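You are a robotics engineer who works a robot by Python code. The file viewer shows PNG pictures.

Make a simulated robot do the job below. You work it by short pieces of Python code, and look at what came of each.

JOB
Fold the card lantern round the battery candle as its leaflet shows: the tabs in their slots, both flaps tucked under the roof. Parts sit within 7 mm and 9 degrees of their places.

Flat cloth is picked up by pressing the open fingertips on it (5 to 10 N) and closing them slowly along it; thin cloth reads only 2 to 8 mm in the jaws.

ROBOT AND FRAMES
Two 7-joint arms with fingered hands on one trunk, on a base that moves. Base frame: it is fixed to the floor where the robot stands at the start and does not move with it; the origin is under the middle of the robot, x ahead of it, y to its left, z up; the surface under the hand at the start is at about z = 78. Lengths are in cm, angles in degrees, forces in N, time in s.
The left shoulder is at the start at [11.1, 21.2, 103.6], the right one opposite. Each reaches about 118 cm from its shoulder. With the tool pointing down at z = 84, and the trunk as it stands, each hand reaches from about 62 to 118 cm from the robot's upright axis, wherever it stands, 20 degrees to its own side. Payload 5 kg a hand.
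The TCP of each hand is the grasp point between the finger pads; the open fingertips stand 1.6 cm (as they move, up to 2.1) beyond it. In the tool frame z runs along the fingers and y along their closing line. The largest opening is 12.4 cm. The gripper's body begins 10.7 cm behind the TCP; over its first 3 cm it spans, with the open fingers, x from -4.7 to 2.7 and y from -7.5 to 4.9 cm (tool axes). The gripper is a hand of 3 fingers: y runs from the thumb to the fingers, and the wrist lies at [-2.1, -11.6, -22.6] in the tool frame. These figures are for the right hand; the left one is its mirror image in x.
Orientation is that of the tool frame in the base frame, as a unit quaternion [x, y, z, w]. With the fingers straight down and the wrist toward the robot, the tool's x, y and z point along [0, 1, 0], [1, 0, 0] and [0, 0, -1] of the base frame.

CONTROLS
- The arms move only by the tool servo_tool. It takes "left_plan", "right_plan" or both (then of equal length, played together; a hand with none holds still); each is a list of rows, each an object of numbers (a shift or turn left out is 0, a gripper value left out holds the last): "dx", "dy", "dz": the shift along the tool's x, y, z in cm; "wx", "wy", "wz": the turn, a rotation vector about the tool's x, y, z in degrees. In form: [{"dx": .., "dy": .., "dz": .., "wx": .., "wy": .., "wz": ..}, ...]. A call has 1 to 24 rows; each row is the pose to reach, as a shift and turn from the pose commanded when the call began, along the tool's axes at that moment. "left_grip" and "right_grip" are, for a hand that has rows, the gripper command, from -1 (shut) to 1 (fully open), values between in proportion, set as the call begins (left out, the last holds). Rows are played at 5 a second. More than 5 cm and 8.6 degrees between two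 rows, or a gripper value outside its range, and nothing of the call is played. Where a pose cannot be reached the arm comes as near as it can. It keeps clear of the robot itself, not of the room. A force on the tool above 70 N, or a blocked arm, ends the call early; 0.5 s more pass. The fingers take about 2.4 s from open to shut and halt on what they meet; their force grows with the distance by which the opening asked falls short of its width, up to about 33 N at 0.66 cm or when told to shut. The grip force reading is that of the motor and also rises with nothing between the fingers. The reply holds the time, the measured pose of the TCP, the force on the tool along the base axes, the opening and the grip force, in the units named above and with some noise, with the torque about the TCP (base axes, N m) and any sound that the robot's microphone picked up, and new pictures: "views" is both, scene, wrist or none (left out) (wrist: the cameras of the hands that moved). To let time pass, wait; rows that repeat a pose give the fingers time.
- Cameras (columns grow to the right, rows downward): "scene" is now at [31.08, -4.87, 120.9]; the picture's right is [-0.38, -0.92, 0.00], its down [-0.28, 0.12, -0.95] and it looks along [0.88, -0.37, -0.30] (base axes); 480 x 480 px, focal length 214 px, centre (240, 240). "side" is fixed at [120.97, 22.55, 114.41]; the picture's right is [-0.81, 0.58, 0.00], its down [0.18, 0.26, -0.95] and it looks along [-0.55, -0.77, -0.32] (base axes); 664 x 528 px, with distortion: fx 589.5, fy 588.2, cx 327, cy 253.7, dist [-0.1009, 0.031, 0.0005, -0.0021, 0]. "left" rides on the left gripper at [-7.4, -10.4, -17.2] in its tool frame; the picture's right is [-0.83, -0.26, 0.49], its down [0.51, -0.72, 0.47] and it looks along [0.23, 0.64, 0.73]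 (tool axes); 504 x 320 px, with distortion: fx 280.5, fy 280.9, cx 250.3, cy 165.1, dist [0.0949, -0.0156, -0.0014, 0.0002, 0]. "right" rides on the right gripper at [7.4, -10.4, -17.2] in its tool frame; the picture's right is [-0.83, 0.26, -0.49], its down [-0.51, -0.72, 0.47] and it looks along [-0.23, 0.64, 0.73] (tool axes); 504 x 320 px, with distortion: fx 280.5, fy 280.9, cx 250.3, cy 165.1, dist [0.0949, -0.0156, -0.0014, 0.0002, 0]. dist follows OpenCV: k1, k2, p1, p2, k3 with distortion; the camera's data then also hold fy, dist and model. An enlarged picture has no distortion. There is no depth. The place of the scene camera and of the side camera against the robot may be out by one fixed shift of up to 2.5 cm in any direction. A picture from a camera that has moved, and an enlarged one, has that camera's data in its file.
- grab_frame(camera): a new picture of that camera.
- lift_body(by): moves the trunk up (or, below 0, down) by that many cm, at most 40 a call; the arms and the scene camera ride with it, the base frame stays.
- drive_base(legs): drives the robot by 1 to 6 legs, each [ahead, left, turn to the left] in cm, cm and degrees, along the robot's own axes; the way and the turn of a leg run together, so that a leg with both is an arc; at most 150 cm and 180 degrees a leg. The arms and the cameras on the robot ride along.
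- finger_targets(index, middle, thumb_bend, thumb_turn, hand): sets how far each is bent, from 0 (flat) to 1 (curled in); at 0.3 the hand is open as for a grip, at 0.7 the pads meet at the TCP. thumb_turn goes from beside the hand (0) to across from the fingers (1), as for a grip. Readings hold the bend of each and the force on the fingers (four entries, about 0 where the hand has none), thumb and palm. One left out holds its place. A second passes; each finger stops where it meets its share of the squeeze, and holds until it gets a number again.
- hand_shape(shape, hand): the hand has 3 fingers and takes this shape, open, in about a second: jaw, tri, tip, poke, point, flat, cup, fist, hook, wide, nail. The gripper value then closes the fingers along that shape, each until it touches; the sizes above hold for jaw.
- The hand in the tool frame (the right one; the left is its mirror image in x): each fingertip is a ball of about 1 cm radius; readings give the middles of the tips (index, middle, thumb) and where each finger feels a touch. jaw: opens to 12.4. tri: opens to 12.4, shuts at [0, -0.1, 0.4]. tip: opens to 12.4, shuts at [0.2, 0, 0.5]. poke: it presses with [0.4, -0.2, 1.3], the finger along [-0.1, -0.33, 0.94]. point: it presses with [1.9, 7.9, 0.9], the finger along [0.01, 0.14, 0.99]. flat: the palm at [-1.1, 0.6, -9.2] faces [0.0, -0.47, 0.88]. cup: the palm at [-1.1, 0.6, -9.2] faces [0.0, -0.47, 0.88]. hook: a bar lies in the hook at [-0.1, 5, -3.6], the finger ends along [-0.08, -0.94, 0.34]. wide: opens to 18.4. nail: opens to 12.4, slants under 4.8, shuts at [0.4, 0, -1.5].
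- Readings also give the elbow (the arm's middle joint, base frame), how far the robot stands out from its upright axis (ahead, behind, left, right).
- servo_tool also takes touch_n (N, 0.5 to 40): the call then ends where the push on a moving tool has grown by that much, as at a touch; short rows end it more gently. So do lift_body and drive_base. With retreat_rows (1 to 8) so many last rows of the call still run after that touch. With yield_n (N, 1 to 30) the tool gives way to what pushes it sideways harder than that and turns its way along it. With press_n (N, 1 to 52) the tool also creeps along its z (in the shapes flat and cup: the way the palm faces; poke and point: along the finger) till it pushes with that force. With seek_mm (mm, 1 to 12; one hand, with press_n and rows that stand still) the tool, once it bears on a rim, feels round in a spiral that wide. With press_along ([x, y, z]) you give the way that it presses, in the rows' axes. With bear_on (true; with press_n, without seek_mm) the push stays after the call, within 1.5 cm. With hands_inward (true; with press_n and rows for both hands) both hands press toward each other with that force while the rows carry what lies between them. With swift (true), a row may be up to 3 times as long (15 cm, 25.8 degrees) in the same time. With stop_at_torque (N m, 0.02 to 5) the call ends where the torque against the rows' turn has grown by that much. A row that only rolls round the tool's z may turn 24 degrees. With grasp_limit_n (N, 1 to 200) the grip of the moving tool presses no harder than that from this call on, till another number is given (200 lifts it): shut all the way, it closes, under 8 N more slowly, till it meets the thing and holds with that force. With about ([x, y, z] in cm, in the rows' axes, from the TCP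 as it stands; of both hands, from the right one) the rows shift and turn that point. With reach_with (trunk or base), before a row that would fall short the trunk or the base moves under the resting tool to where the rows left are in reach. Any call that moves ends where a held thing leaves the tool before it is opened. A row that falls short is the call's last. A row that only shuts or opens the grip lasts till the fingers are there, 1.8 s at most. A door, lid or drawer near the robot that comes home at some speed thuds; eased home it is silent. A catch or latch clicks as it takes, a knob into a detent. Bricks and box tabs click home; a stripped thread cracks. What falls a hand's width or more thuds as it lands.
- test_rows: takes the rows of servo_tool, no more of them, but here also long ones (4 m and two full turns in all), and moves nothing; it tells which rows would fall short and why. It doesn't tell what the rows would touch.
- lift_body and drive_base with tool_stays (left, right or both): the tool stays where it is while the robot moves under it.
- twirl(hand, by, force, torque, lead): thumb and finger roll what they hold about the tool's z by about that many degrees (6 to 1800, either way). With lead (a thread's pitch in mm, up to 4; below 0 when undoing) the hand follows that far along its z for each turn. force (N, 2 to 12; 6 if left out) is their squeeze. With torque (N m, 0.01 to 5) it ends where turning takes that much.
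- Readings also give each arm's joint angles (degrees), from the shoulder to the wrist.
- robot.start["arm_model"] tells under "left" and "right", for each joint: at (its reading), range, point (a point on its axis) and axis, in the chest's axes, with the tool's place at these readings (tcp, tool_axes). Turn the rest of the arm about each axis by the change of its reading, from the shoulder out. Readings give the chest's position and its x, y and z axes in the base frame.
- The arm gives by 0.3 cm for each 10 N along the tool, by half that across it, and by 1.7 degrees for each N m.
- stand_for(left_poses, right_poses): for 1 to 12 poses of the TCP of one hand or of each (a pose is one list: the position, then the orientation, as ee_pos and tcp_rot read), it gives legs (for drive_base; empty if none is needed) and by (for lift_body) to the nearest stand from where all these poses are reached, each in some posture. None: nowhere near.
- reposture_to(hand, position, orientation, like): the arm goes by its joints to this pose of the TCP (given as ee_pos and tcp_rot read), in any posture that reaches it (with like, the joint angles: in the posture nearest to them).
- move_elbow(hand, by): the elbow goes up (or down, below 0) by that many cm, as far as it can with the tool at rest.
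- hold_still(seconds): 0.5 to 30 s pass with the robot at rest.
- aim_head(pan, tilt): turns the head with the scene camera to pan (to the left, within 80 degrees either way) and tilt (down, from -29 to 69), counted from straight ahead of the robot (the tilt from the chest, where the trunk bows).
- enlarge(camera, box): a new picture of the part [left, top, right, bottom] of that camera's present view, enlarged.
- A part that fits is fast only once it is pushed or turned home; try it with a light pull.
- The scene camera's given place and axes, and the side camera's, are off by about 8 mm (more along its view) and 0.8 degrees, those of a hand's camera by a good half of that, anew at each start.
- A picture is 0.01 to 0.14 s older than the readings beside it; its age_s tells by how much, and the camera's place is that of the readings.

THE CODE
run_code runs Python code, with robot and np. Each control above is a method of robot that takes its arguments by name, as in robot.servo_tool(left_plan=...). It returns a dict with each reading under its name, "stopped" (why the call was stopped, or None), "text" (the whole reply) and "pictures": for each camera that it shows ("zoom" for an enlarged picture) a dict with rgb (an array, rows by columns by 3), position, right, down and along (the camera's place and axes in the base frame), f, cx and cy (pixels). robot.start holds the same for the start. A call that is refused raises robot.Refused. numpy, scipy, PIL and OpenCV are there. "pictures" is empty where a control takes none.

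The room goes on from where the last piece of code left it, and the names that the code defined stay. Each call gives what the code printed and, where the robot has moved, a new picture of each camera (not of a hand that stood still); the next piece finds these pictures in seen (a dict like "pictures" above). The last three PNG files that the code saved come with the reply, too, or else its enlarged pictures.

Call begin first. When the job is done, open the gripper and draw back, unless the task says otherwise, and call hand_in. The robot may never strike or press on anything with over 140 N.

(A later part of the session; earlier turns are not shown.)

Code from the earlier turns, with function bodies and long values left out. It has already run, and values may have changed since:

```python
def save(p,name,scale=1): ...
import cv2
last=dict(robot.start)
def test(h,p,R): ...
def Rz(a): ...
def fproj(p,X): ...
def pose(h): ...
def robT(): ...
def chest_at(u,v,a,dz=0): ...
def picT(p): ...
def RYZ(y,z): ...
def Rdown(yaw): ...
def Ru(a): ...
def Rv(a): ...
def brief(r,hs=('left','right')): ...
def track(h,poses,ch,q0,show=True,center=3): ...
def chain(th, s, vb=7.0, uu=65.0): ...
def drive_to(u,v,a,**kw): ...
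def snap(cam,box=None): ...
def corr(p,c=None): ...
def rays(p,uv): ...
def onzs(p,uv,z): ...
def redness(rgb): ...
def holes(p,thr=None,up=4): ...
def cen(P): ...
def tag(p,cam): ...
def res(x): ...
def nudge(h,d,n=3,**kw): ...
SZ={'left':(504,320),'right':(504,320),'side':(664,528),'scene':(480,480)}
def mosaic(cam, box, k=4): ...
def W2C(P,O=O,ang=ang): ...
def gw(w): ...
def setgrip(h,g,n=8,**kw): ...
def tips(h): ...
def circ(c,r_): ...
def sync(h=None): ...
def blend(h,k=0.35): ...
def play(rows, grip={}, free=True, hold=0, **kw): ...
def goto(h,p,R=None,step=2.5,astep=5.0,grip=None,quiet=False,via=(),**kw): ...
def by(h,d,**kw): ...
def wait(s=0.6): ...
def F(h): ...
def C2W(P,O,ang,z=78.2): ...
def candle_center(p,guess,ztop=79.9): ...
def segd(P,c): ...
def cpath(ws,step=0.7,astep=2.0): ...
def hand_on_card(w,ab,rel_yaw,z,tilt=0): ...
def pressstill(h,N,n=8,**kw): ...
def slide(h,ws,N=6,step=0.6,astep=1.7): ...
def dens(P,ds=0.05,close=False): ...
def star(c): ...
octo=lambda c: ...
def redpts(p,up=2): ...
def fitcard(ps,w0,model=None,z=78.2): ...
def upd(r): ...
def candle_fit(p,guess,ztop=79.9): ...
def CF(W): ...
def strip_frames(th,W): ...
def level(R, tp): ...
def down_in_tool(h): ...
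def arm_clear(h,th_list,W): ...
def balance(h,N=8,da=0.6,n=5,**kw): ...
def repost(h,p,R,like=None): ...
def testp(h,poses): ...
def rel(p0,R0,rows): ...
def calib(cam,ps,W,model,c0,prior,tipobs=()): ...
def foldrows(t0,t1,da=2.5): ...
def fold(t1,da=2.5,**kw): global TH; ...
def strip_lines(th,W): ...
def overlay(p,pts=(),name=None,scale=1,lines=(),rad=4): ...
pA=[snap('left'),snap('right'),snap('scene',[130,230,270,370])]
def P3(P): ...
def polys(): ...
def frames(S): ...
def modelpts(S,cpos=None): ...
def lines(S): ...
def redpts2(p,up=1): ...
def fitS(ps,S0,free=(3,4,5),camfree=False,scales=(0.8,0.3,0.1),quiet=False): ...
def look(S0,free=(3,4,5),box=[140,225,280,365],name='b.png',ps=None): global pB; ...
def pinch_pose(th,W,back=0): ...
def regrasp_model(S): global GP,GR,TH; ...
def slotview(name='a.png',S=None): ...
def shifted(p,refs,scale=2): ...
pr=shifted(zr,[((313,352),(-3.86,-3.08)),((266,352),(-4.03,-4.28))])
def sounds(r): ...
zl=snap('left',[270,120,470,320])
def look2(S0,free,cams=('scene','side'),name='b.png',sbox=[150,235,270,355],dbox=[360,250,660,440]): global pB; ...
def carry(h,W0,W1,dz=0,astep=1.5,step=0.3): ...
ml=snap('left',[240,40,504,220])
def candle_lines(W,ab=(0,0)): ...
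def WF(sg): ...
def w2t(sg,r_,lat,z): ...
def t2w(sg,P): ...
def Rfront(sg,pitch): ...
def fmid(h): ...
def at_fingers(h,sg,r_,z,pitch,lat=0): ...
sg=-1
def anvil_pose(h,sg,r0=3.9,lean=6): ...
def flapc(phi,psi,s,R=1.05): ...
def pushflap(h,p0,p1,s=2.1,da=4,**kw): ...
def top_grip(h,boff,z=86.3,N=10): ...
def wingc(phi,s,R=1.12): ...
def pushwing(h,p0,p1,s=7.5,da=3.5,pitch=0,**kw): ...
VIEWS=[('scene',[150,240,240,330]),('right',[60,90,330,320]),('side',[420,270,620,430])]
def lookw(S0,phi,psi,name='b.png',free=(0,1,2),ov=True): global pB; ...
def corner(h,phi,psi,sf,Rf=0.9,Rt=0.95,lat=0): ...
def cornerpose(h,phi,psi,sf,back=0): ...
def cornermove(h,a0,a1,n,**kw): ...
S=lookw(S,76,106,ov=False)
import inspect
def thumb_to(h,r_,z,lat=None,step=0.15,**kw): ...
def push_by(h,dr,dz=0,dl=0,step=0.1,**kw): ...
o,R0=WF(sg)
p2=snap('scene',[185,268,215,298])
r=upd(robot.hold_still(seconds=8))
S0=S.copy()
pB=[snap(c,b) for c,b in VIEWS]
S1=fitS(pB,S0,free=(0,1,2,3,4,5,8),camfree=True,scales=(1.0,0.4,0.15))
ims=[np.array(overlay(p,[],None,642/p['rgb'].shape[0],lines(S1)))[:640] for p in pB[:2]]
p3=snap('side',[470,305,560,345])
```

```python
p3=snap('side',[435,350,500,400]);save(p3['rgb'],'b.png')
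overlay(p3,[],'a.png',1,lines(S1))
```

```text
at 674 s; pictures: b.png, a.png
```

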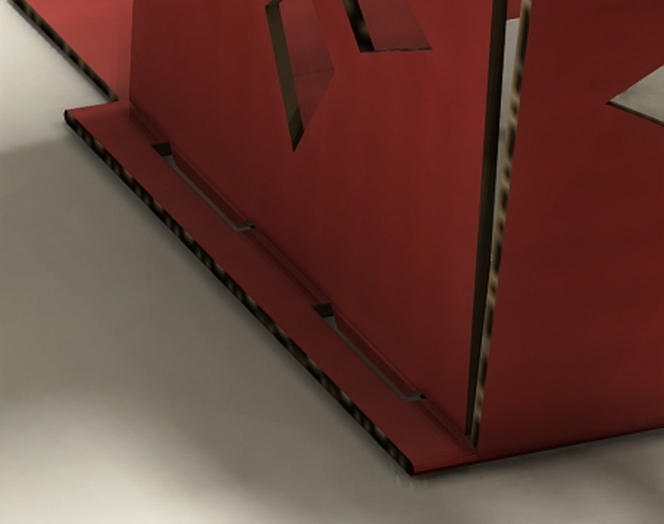

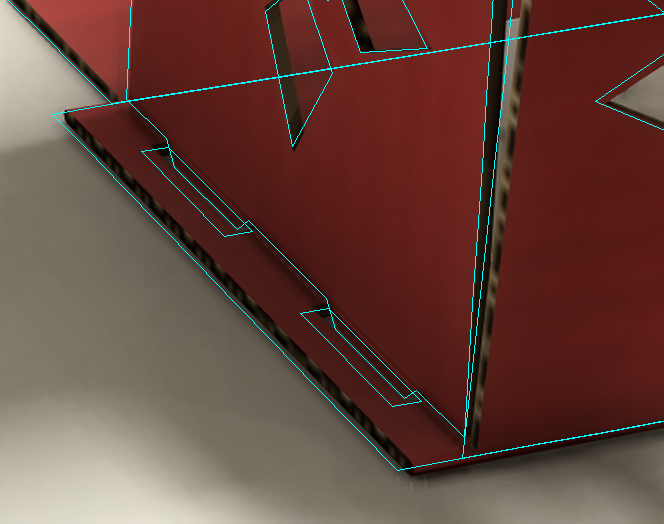

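```python
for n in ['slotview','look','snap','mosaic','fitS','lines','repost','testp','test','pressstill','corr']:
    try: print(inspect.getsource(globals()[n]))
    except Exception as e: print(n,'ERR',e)
import glob,os
print(sorted([(os.path.getmtime(f),f) for f in glob.glob('*.png')])[-20:])
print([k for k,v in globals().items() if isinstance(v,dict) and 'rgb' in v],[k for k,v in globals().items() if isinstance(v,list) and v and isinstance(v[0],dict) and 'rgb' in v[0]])
```

```text
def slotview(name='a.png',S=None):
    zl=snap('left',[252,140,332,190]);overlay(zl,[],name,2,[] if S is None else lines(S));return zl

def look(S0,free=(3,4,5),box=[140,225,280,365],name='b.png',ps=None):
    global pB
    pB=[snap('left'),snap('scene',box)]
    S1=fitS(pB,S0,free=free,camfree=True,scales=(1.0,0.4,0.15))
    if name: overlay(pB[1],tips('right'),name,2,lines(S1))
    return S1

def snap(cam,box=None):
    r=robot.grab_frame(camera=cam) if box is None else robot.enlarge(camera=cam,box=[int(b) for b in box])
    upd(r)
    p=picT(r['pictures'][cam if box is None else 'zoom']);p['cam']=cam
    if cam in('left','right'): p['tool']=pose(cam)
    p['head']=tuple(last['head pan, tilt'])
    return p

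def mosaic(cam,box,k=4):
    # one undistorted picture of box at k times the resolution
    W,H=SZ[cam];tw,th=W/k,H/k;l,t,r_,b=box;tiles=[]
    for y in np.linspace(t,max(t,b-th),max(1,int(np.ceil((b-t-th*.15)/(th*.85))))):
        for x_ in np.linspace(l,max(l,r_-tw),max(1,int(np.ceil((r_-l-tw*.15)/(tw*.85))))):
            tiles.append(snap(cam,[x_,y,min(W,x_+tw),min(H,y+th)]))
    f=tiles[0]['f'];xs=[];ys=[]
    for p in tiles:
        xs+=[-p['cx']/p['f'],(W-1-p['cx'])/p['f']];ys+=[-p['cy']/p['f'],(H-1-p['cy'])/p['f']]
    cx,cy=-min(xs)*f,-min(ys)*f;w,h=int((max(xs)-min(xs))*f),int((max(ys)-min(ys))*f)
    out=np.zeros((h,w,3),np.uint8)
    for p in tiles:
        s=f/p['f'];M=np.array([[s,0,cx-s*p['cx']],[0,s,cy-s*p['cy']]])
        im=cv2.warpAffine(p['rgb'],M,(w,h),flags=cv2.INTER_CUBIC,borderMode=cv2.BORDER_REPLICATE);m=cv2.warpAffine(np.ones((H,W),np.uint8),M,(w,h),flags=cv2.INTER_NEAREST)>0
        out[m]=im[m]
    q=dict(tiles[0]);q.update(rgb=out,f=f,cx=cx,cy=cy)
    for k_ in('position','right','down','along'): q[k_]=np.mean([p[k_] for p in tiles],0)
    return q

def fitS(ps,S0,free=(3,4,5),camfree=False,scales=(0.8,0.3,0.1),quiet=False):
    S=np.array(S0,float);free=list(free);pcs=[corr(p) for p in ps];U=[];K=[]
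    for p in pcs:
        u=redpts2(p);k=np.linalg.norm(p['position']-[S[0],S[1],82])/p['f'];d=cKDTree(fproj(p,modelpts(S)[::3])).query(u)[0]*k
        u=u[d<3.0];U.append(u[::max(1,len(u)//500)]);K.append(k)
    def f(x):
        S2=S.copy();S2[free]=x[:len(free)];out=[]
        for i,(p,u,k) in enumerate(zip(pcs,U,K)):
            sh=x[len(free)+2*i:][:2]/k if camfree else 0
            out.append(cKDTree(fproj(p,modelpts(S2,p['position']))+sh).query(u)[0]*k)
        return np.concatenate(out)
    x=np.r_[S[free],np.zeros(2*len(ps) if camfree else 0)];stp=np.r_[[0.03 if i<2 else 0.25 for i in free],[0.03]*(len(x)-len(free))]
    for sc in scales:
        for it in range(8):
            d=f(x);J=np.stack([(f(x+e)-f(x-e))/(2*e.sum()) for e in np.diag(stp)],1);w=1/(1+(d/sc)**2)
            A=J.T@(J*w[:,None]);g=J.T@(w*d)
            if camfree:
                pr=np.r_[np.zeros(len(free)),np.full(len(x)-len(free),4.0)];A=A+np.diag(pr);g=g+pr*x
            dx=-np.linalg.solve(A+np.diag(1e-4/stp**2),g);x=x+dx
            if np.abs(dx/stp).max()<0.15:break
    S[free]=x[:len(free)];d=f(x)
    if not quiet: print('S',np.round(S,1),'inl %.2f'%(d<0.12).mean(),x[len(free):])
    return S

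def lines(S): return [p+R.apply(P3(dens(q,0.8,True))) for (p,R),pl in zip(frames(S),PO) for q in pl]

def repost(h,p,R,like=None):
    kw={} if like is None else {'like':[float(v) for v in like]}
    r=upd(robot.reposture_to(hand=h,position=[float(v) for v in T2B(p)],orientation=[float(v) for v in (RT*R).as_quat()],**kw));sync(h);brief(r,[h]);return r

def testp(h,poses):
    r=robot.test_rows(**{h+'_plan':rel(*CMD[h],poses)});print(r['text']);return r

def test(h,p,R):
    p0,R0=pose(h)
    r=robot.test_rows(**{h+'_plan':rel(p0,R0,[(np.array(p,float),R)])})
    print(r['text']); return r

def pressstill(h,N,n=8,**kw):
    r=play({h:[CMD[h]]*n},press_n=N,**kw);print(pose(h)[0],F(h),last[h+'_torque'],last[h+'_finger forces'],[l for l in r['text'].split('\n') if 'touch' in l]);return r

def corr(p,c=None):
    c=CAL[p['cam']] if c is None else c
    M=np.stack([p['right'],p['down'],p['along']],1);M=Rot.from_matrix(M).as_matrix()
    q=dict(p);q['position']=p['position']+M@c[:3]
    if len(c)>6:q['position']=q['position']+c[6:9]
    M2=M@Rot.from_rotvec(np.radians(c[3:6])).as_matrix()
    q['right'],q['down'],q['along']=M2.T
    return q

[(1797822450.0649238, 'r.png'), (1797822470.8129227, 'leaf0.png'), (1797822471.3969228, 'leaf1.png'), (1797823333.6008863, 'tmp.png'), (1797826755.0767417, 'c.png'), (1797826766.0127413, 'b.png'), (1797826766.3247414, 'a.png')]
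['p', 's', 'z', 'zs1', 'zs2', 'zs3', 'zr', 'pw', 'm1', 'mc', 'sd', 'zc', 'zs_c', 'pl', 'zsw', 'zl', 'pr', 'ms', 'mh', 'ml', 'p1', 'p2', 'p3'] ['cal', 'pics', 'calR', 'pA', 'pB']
at 674 s; pictures: none, as the robot has not moved
```

```python
r=by('left',[0,3.5,0.5],step=1,quiet=True)
Rv_=Rz(-12)*Rfront(sg,32)
r=test('left',[72,19,85],Rv_)
r=goto('left',[72,19,85],Rv_,step=1.5,astep=3)
p=snap('left');overlay(p,[],'a.png',2,lines(S1))
```

```text
every row is in reach
left fingertips at the last pose, as now bent (base frame): [[72.3, -8.1, 87.4], [74.4, -9.5, 87.5], [74.7, -6.2, 83.3]]
left T [72.   18.93 85.17] y [-0.11 -0.52  0.85] z [-0.17 -0.83 -0.53] F [ 0.16 -0.15  0.4 ] w 3.75 ff [0.0, 0.0, 0.0, 0.1, 0.1, 0.0] 
   q [61.6, 37.6, -3.6, 95.0, 121.0, -59.2, -64.0] elb [47.58 69.99 70.73]
at 677 s; pictures: scene, left, side, a.png
```

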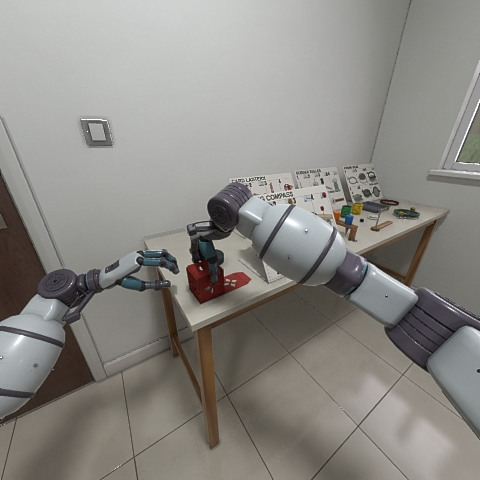

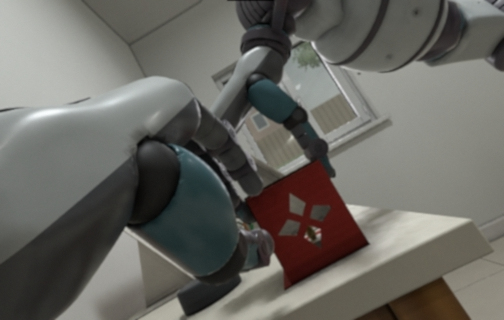

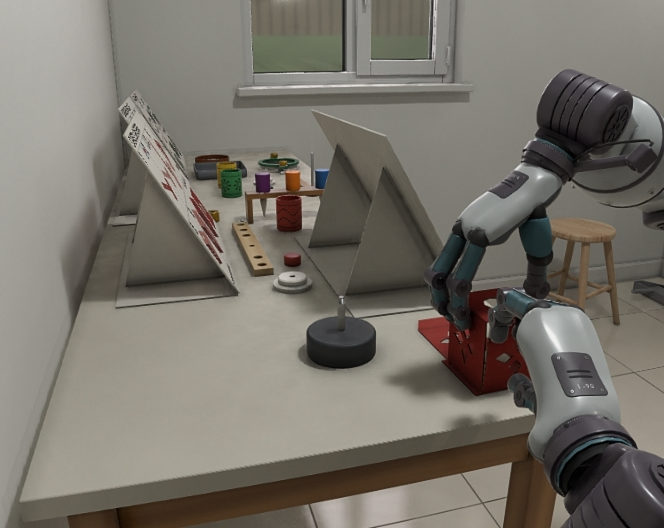

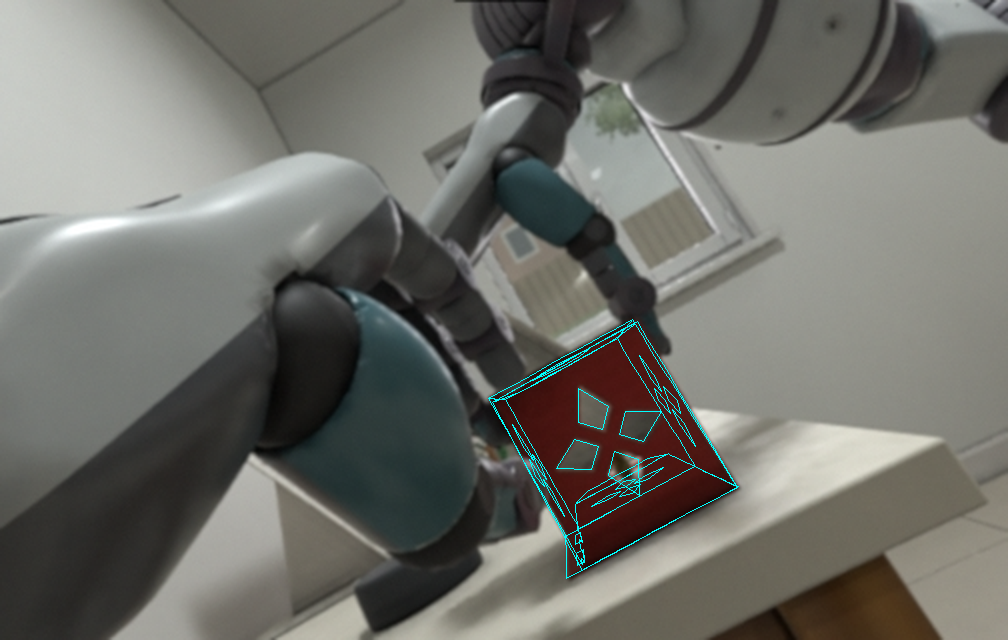

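```python
Rv_=Rz(-14)*Rfront(sg,33)
r=test('left',[85,12,85.5],Rv_)
```

```text
every row is in reach
left fingertips at the last pose, as now bent (base frame): [[82.0, -19.1, 87.7], [84.0, -20.5, 87.8], [84.5, -17.1, 83.6]]
at 677 s; pictures: scene, side
```

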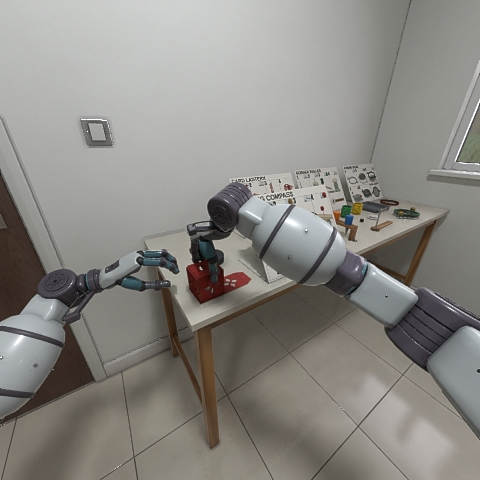

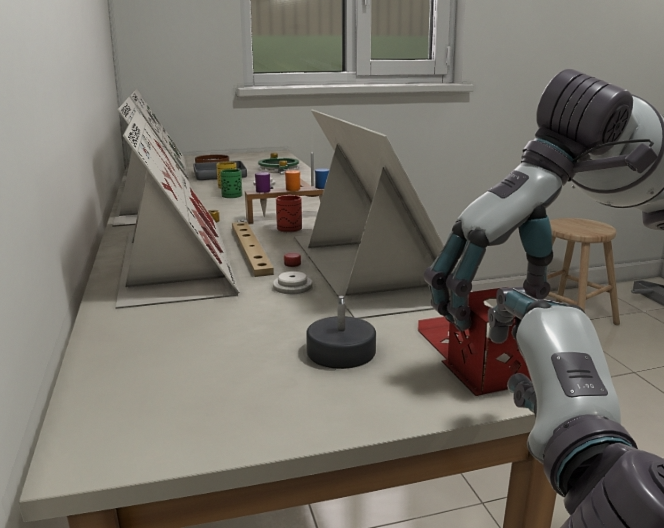

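```python
r=goto('left',[85,12,85.5],Rv_,via=[(np.array([85,19,85.5]),Rv_)],step=1.5,astep=3)
def boxfor(cam,pts,m=6,asp=None):
    p=snap(cam);q=fproj(corr(p),np.array(pts,float));lo,hi=q.min(0)-m,q.max(0)+m;return [max(0,lo[0]),max(0,lo[1]),min(SZ[cam][0],hi[0]),min(SZ[cam][1],hi[1])]
p=snap('left');overlay(p,[],'a.png',2,lines(S1))
bx=boxfor('left',[[72.5,4.5,78],[72.5,13.5,78],[72.5,13.5,79.5]]);print(bx)
z1=snap('left',bx);overlay(z1,[],'b.png',2,[])
```

```text
left T [84.99 11.96 85.59] y [-0.13 -0.53  0.84] z [-0.2  -0.81 -0.54] F [-0.62  0.52  0.7 ] w 3.75 ff [0.1, 0.0, 0.0, 0.1, 0.0, 0.1] 
   q [84.3, 30.7, -11.8, 62.8, 119.5, -71.5, -73.5] elb [55.64 57.15 78.25]
[np.float64(398.9808582070455), np.float64(205.1337436229347), np.float64(478.78816356482673), np.float64(237.95142959562452)]
at 680 s; pictures: scene, left, side, a.png, b.png
```

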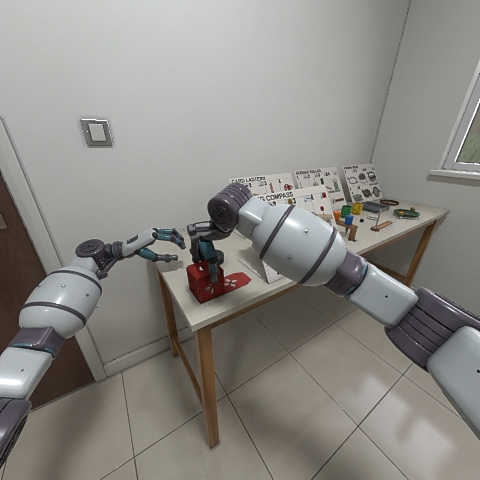

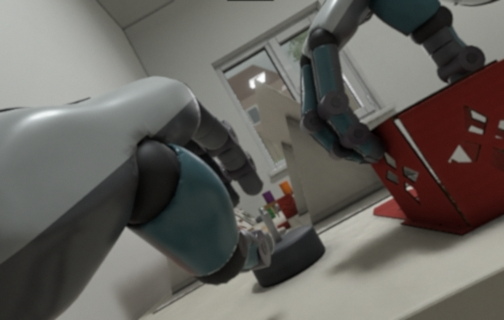

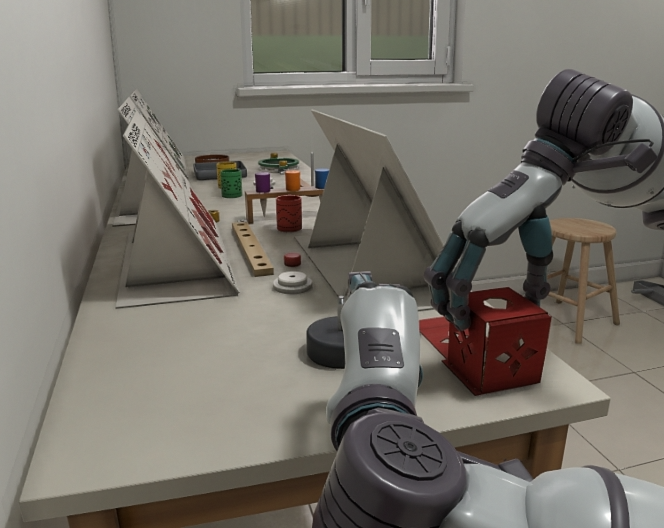

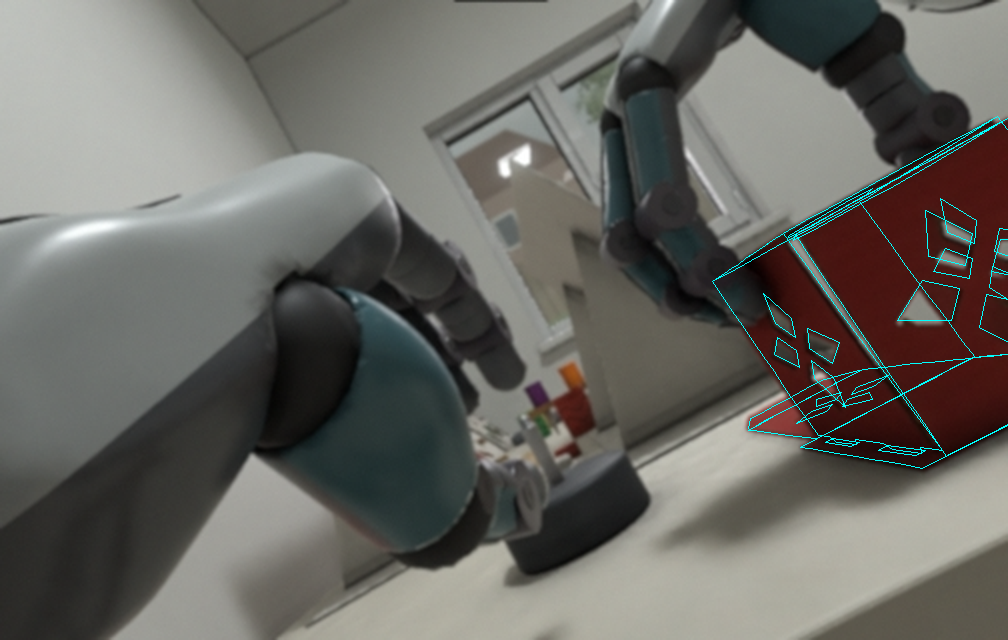

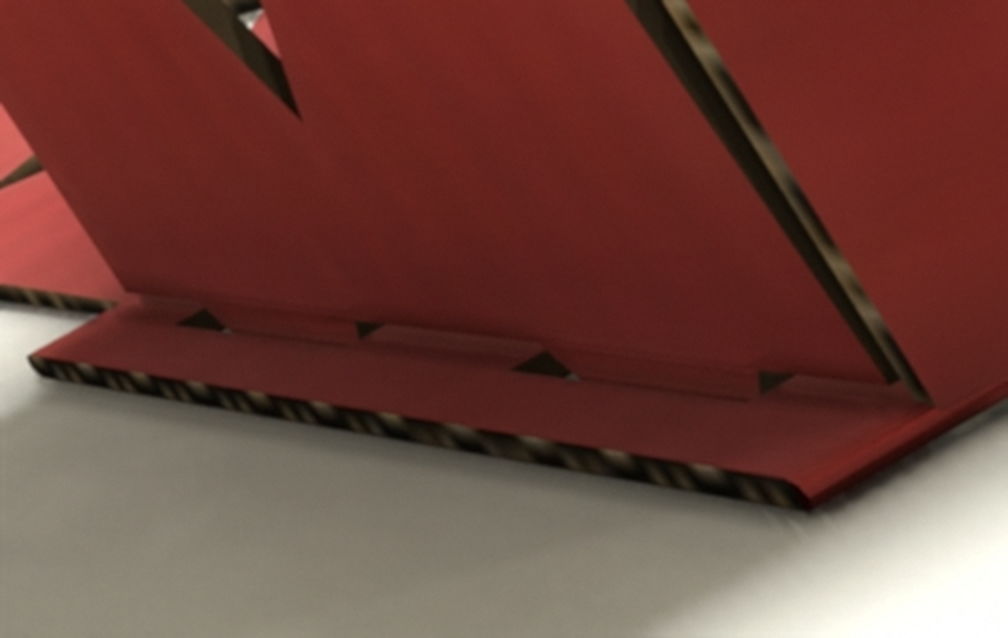

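```python
for n in ['zl','sd','pr','ms','mh','ml','zsw','pl']:
    q=globals()[n];print(n,q.get('cam'),q['rgb'].shape,np.round(q['position'],1),round(q['f']))
print([(q.get('cam'),q['rgb'].shape,np.round(q['position'],1),round(q['f'])) for q in pA])
overlay(zl,[],'a.png',2,[]);save(ml['rgb'],'b.png');save(pr['rgb'],'c.png')
```

```text
zl left (319, 504, 3) [ 71.8  23.6 115.1] 457
sd side (528, 664, 3) [105.1  63.8 115.3] 590
pr right (319, 504, 3) [49.6 14.7 96.6] 899
ms side (679, 685, 3) [106.   62.6 114.4] 2250
mh scene (480, 480, 3) [ 19.8  28.9 120.2] 857
ml left (319, 504, 3) [ 59.6  29.2 115.3] 505
zsw scene (480, 480, 3) [ 54.6  40.6 117.5] 1029
pl left (319, 504, 3) [80.3 22.1 98.1] 1781
[('left', (320, 504, 3), array([79.8, 21.4, 97.9]), 280), ('right', (320, 504, 3), array([49.9, 14.9, 82.3]), 280), ('scene', (480, 480, 3), array([ 19.7,  28.9, 120.4]), 735)]
at 680 s; pictures: a.png, b.png, c.png
```

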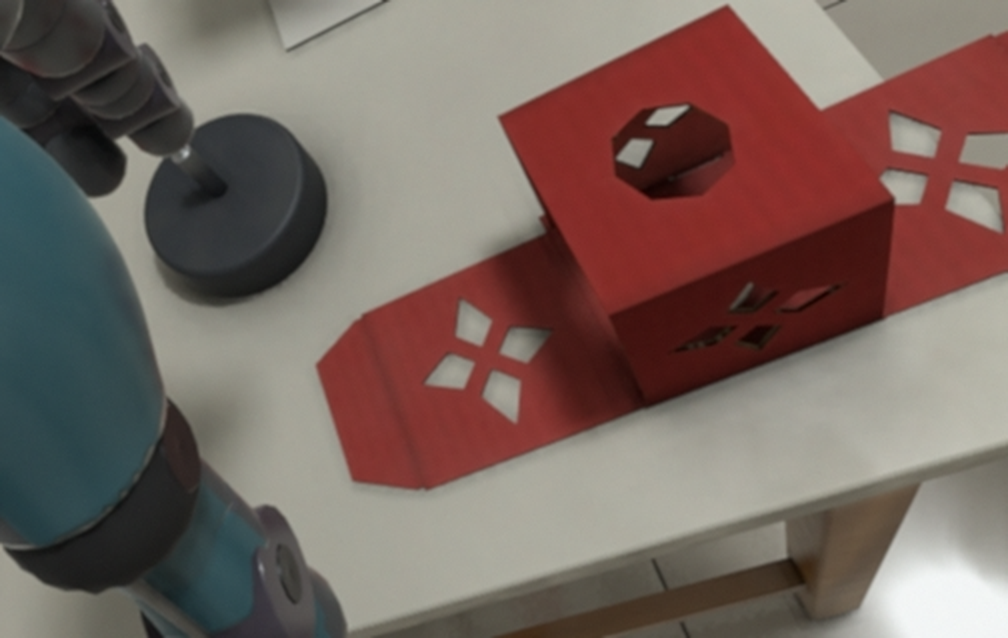

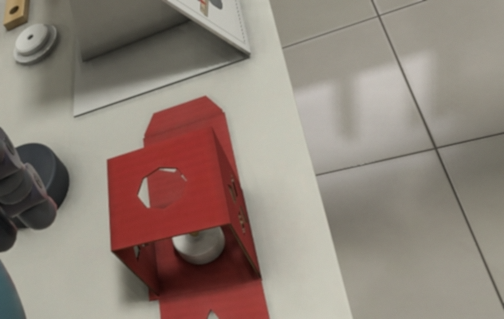

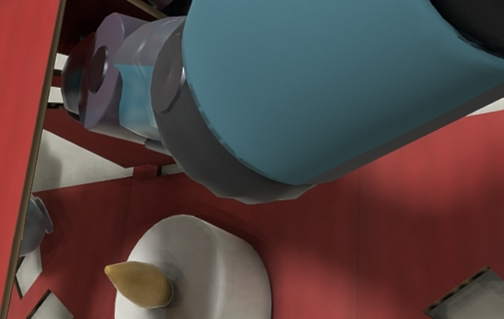

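```python
def slots(name='b.png'):
    a=snap('left',bx)['rgb'];b=snap('side',[435,350,500,400])['rgb'];c=snap('side',[470,305,560,345])['rgb']
    a=cv2.resize(a,None,fx=b.shape[0]/a.shape[0],fy=b.shape[0]/a.shape[0],interpolation=cv2.INTER_CUBIC)[:b.shape[0]]
    im=np.hstack([a[:,:],b,c[:b.shape[0]] if c.shape[0]>=b.shape[0] else np.pad(c,((0,b.shape[0]-c.shape[0]),(0,0),(0,0)))]);save(im,name);return im
i0=slots('a.png')
r=by('right',[0,0,0.08],quiet=True,free=False,hold=2);print(F('right'))
r=setgrip('right',gw(8.4),n=6);print(sounds(r),last['right_finger forces'])
r=setgrip('right',gw(10.5),n=6);print(sounds(r),last['right_finger forces'])
r=upd(robot.hold_still(seconds=3));print(sounds(r))
i1=slots('b.png')
```

```text
[-0.04  0.01  0.63]
[] [0.0, 0.0, 0.1, 0.0, 0.1, 0.0]
[] [0.1, 0.1, 0.1, 0.0, 0.0, 0.0]
[]
at 688 s; pictures: scene, right, side
```

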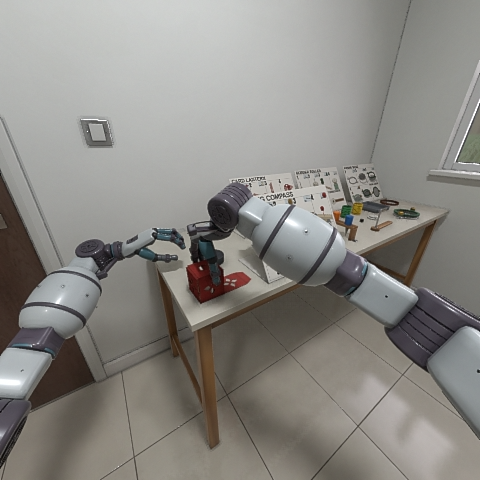

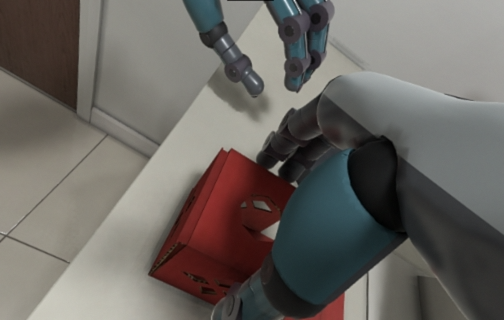

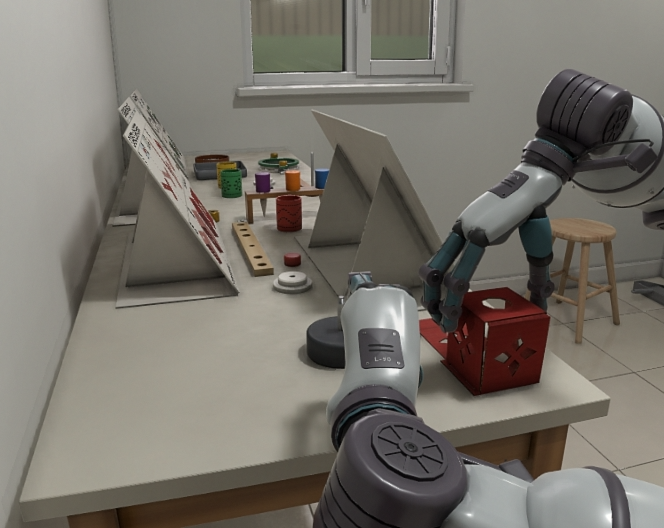

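```python
print(i0.shape)
save(cv2.resize(np.vstack([i0,i1]),None,fx=0.72,fy=0.72,interpolation=cv2.INTER_AREA),'a.png')
```

```text
(524, 2156, 3)
at 688 s; pictures: a.png
```

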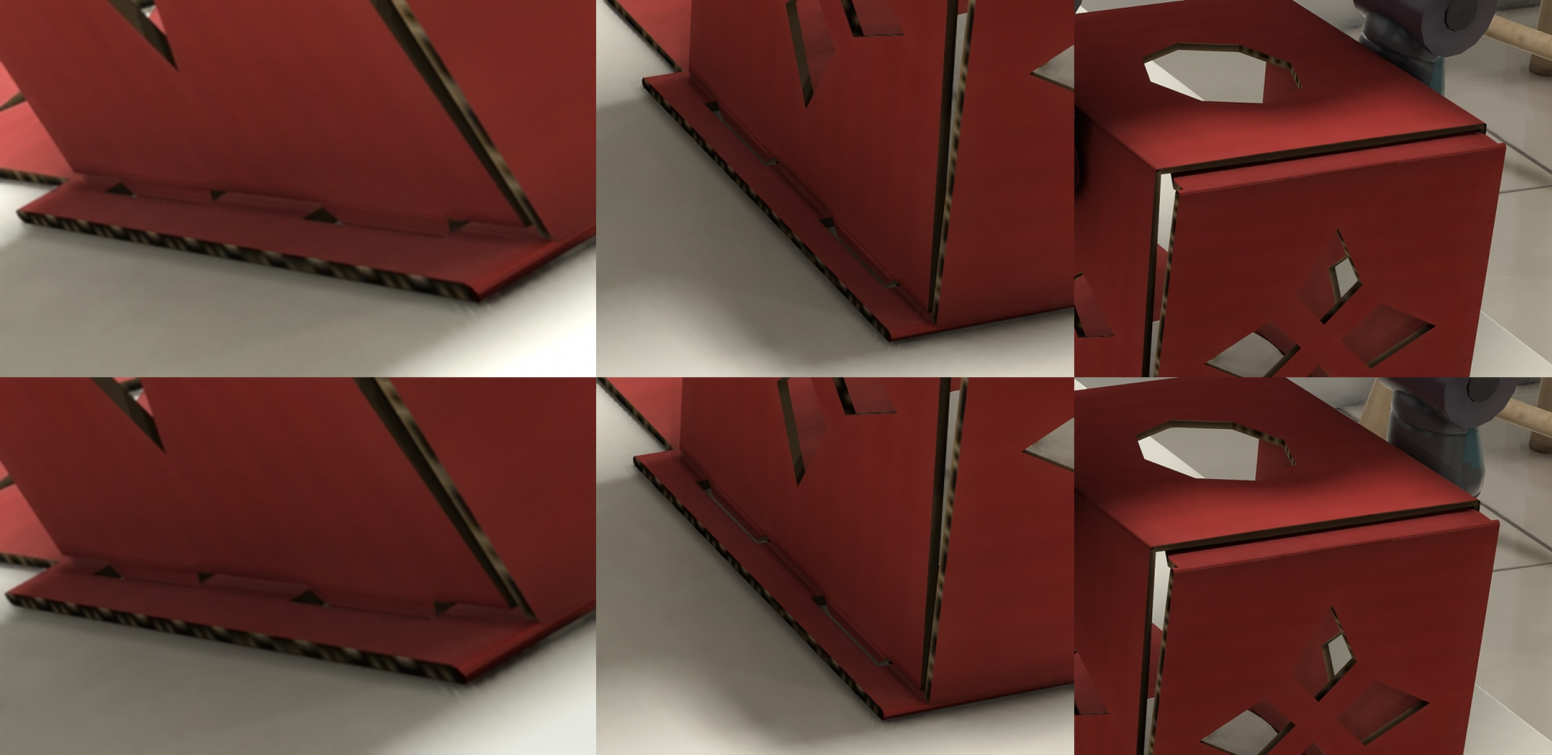

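```python
pB=[snap('scene',[170,250,240,320]),snap('right',[130,130,330,320]),snap('side',[430,275,570,400]),snap('left',[350,50,504,245])]
S2=fitS(pB,S1,free=(0,1,2,3,4,5,8),camfree=True,scales=(0.4,0.15,0.08));print(S2)
ims=[np.array(overlay(p,[],None,762/p['rgb'].shape[0],lines(S2)))[:760] for p in pB]
save(ims[2],'a.png');save(ims[3],'b.png')
```

```text
S [ 68.3   8.8 180.3  90.6  89.   91.8   0.    0.   88.4  93. ] inl 0.81 [-0.11 -0.03 -0.07 -0.03  0.08 -0.03 -0.04  0.09]
[ 68.27   8.81 180.32  90.61  88.98  91.81   0.     0.    88.41  93.  ]
at 688 s; pictures: a.png, b.png
```

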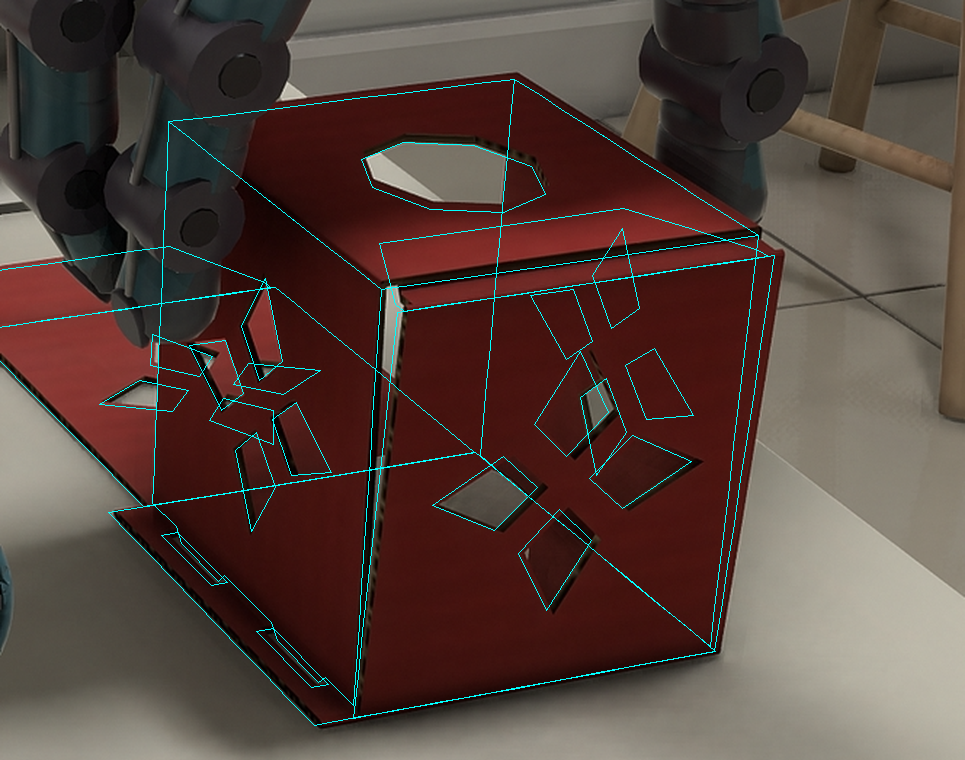

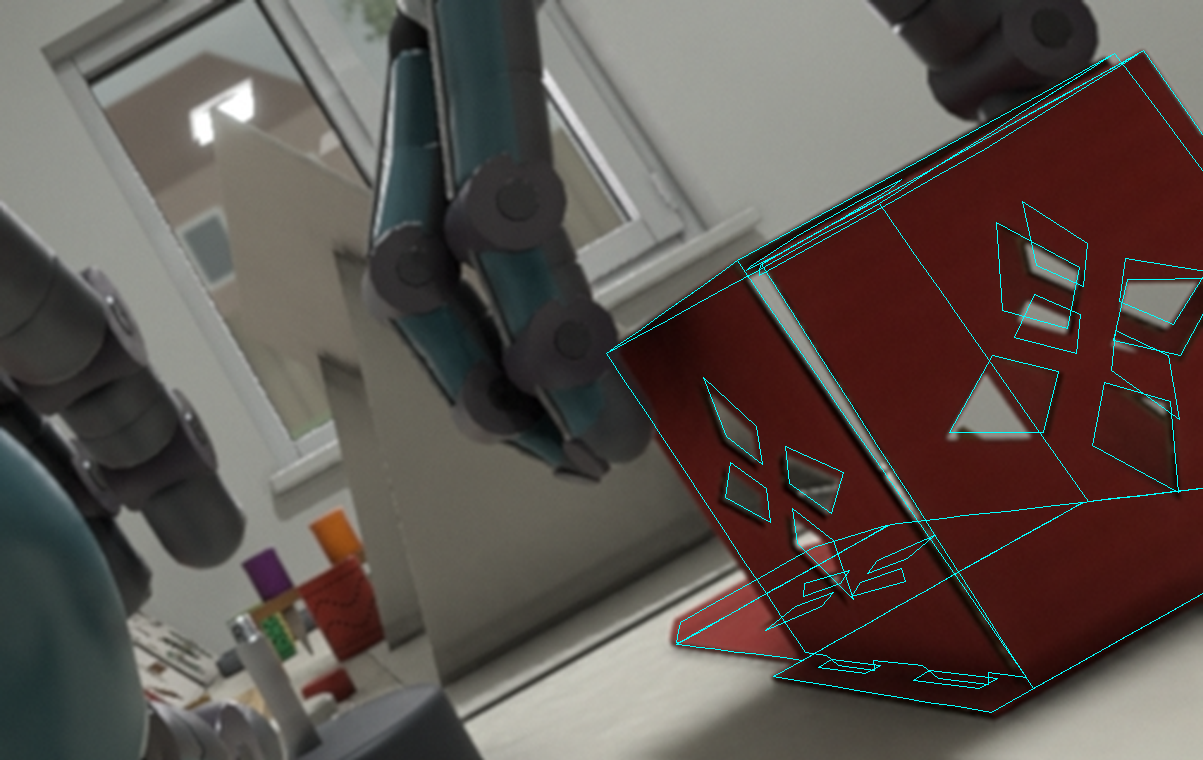

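```python
S=S2.copy();W=np.array([68.2,8.83,180.2])
r=setgrip('right',-1,n=12,grasp_limit_n=6);print(last['right_finger forces'],F('right'))
r=setgrip('right',-1,n=3,grasp_limit_n=12);print(last['right_finger forces'],F('right'),pose('right')[0])
Rp=Rfront(sg,14);th=np.array(last['left_fingertips'][2])
def thumbpose(r_,z,lat=0.0,R=Rp,h='left'): return w2t(sg,r_,lat,z)-R.apply(np.array(last[h+'_fingertips'][2])),R
pp=thumbpose(5,7.7)
r=goto('left',*pp,via=[(np.array([85,19,86.5]),Rv_),(np.array([72,19.5,87]),Rp)],step=1.5,astep=3)
r=goto('left',*thumbpose(2.0,7.7),step=0.5,hold=2,quiet=True)
print(t2w(sg,tips('left')))
```

```text
[3.9, 2.4, 0.1, 0.0, 6.2, 0.0] [-0.07  0.08  0.08]
[7.4, 4.4, 0.0, 0.0, 11.6, 0.1] [-0.06 -0.07  0.26] [68.74  8.47 86.16]
left T [68.02 18.03 87.59] y [-0.   -0.25  0.97] z [ 0.   -0.97 -0.25] F [ 0.05  0.44 -1.2 ] w 3.75 ff [0.0, 0.0, 0.0, 0.1, 0.0, 0.1] 
   q [50.4, 26.3, 4.8, 106.5, 122.3, -44.6, -71.4] elb [38.22 67.25 63.1 ]
[[ 0.47  1.04 12.36]
 [ 0.44 -1.58 12.42]
 [ 2.03 -0.04  7.53]]
at 698 s; pictures: scene, right, left, side
```

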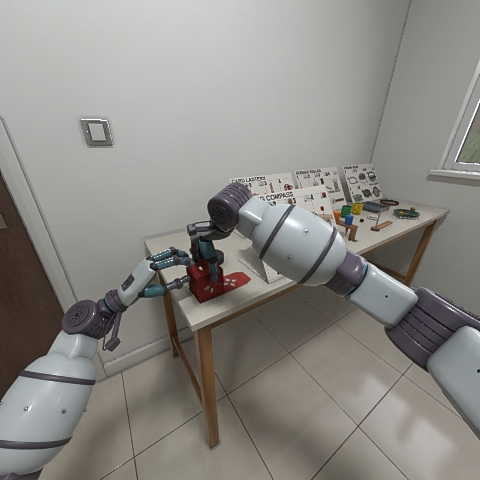

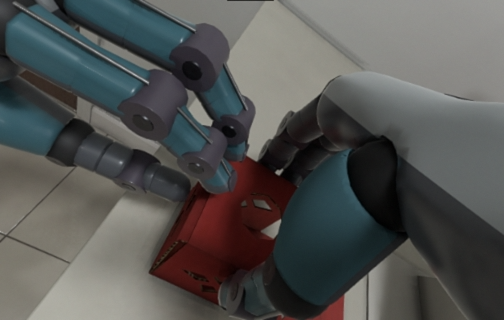

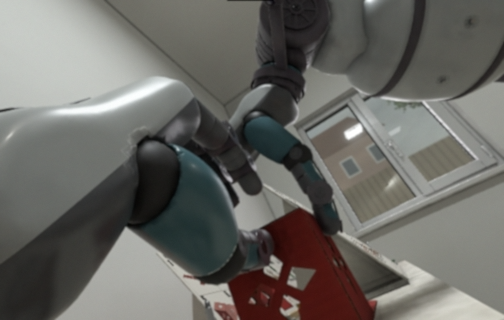

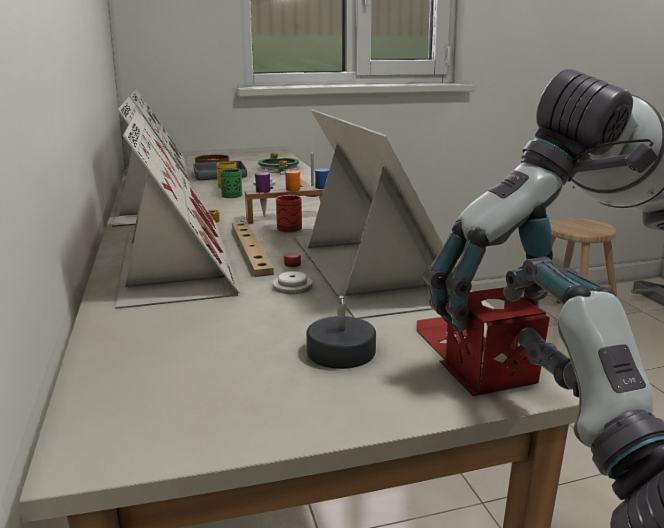

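```python
r=by('right',[0,0,-0.15],quiet=True,free=False,hold=2);print(F('right'))
r=setgrip('right',-1,n=3,grasp_limit_n=22)
push_by('left',-0.5,0.25,step=0.15)
ims=[snap('side',[470,305,560,345])['rgb']]
for i in range(14):
    r=push_by('left',-0.16,0.0,step=0.06)
    if last['left_finger forces'][4]>12.5 or sounds(r) or r['stopped']:break
ims.append(snap('side',[470,305,560,345])['rgb'])
r=upd(robot.hold_still(seconds=6));print(sounds(r),last['left_finger forces'])
ims.append(snap('side',[470,305,560,345])['rgb'])
save(np.hstack(ims[1:]),'a.png')
```

```text
[ 0.34 -0.41  2.11]
[ 1.51 -0.02  7.86] F [ 2.45  0.04 -0.18] ff [0.0, 0.0, 0.0, 0.0, 2.8, 0.0] | other [-1.82  0.03  2.05] None []
[ 1.36 -0.06  7.93] F [ 4.2   0.41 -0.48] ff [0.0, 0.0, 0.1, 0.1, 3.9, 0.1] | other [-3.7   0.29  2.38] None []
[ 1.32 -0.1   7.79] F [ 5.3   0.31 -0.33] ff [0.0, 0.0, 0.0, 0.0, 5.3, 0.0] | other [-4.56  0.14  2.4 ] None []
[1.25 0.08 7.85] F [ 6.35 -0.25  0.33] ff [0.0, 0.0, 0.0, 0.0, 6.2, 0.1] | other [-6.    0.26  2.41] None []
[1.06 0.08 7.72] F [ 8.19  0.39 -0.08] ff [0.1, 0.1, 0.0, 0.1, 8.2, 0.0] | other [-7.53  0.07  2.5 ] None []
[1.02 0.08 7.7 ] F [ 9.61 -0.36  0.31] ff [0.0, 0.0, 0.0, 0.1, 9.8, 0.0] | other [-8.88  0.31  2.25] None []
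[ 0.94 -0.04  7.69] F [11.53 -0.1   0.62] ff [0.0, 0.0, 0.0, 0.0, 11.3, 0.0] | other [-10.83   0.29   2.95] None []
[ 0.73 -0.01  7.83] F [11.44 -0.31  0.03] ff [0.0, 0.0, 0.0, 0.0, 10.4, 0.0] | other [-10.48   0.22   3.03] None []
[ 0.66 -0.07  7.89] F [12.69  0.47  0.11] ff [0.0, 0.0, 0.1, 0.0, 12.6, 0.0] | other [-11.22   0.1    3.  ] None []
[] [0.0, 0.0, 0.0, 0.1, 11.8, 0.0]
at 717 s; pictures: scene, right, left, side, a.png
```

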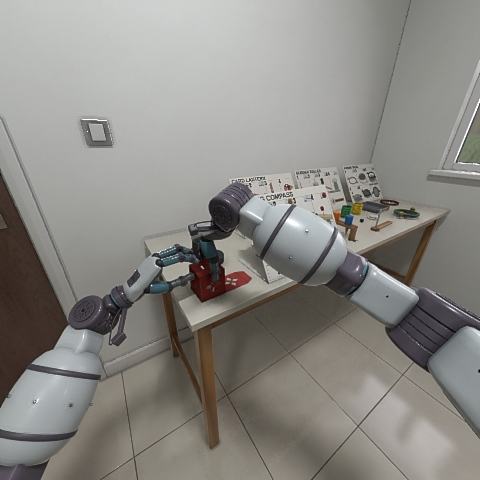

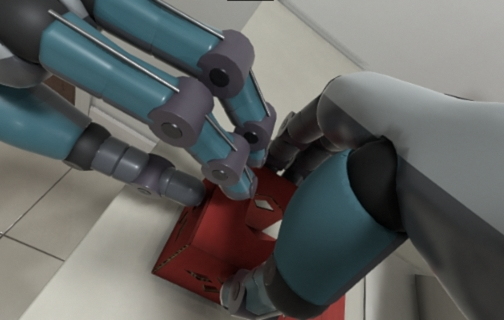

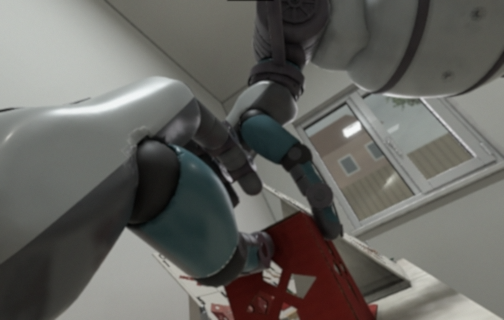

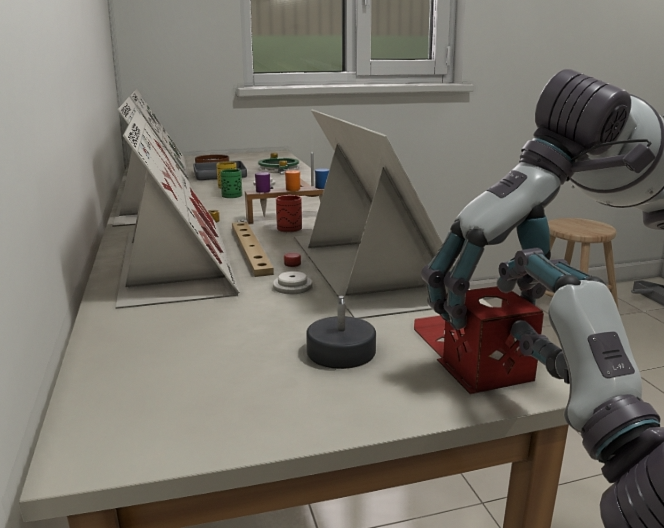

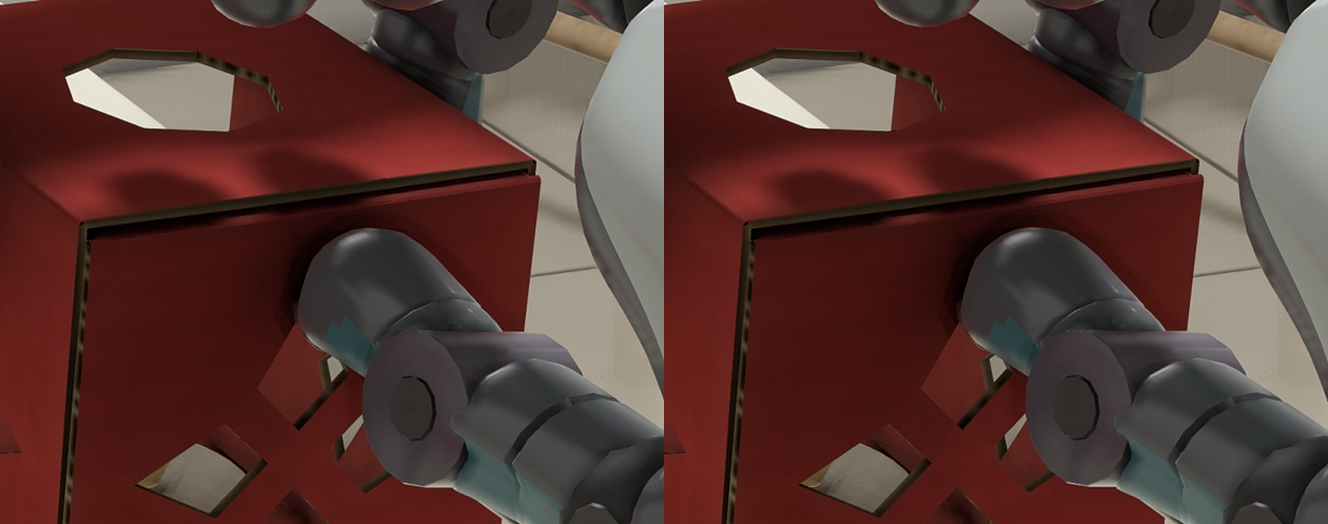

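```python
for i in range(4):
    r=push_by('left',0.3,0.0,step=0.08)
r=push_by('left',2.5,0.0,step=0.5)
r=setgrip('right',-1,n=3,grasp_limit_n=10)
a=snap('side',[470,305,560,345])['rgb']
r=upd(robot.hold_still(seconds=10));print(sounds(r))
b=snap('side',[470,305,560,345])['rgb']
save(np.hstack([a,b]),'a.png')
pB=[snap('scene',[170,250,240,320]),snap('right',[130,130,330,320]),snap('side',[430,275,570,400])]
S0=S.copy();S0[3:6]=90;S0[8]=90;S0[9]=91
S2=fitS(pB,S0,free=(0,1,2,3,4,5,8),camfree=True,scales=(0.4,0.15,0.08));print(S2)
save(pB[2]['rgb'],'b.png')
```

```text
[ 0.72 -0.09  7.68] F [ 7.24 -0.12  1.02] ff [0.1, 0.1, 0.1, 0.1, 8.0, 0.0] | other [-8.85 -0.3   3.29] None []
[ 0.87 -0.04  7.89] F [5.08 0.24 0.27] ff [0.0, 0.0, 0.0, 0.0, 5.2, 0.0] | other [-5.78  0.08  2.79] None []
[ 1.07 -0.11  7.74] F [ 2.56 -0.55  0.3 ] ff [0.0, 0.0, 0.1, 0.0, 2.4, 0.0] | other [-3.33  1.02  3.09] None []
[ 1.37 -0.07  7.72] F [ 0.21 -0.35 -0.16] ff [0.0, 0.0, 0.0, 0.0, 0.1, 0.0] | other [-0.85 -0.2   3.05] None []
[ 3.85 -0.07  7.7 ] F [0.15 0.3  0.27] ff [0.0, 0.0, 0.1, 0.0, 0.0, 0.1] | other [-0.22  0.    2.59] None []
[]
S [ 68.5   8.9 180.4  90.1  89.3  91.5   0.    0.   91.2  91. ] inl 0.81 [-0.06 -0.07  0.03  0.04  0.01 -0.05]
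[ 68.45   8.9  180.44  90.12  89.32  91.48   0.     0.    91.21  91.  ]
at 736 s; pictures: scene, right, left, side, a.png, b.png
```

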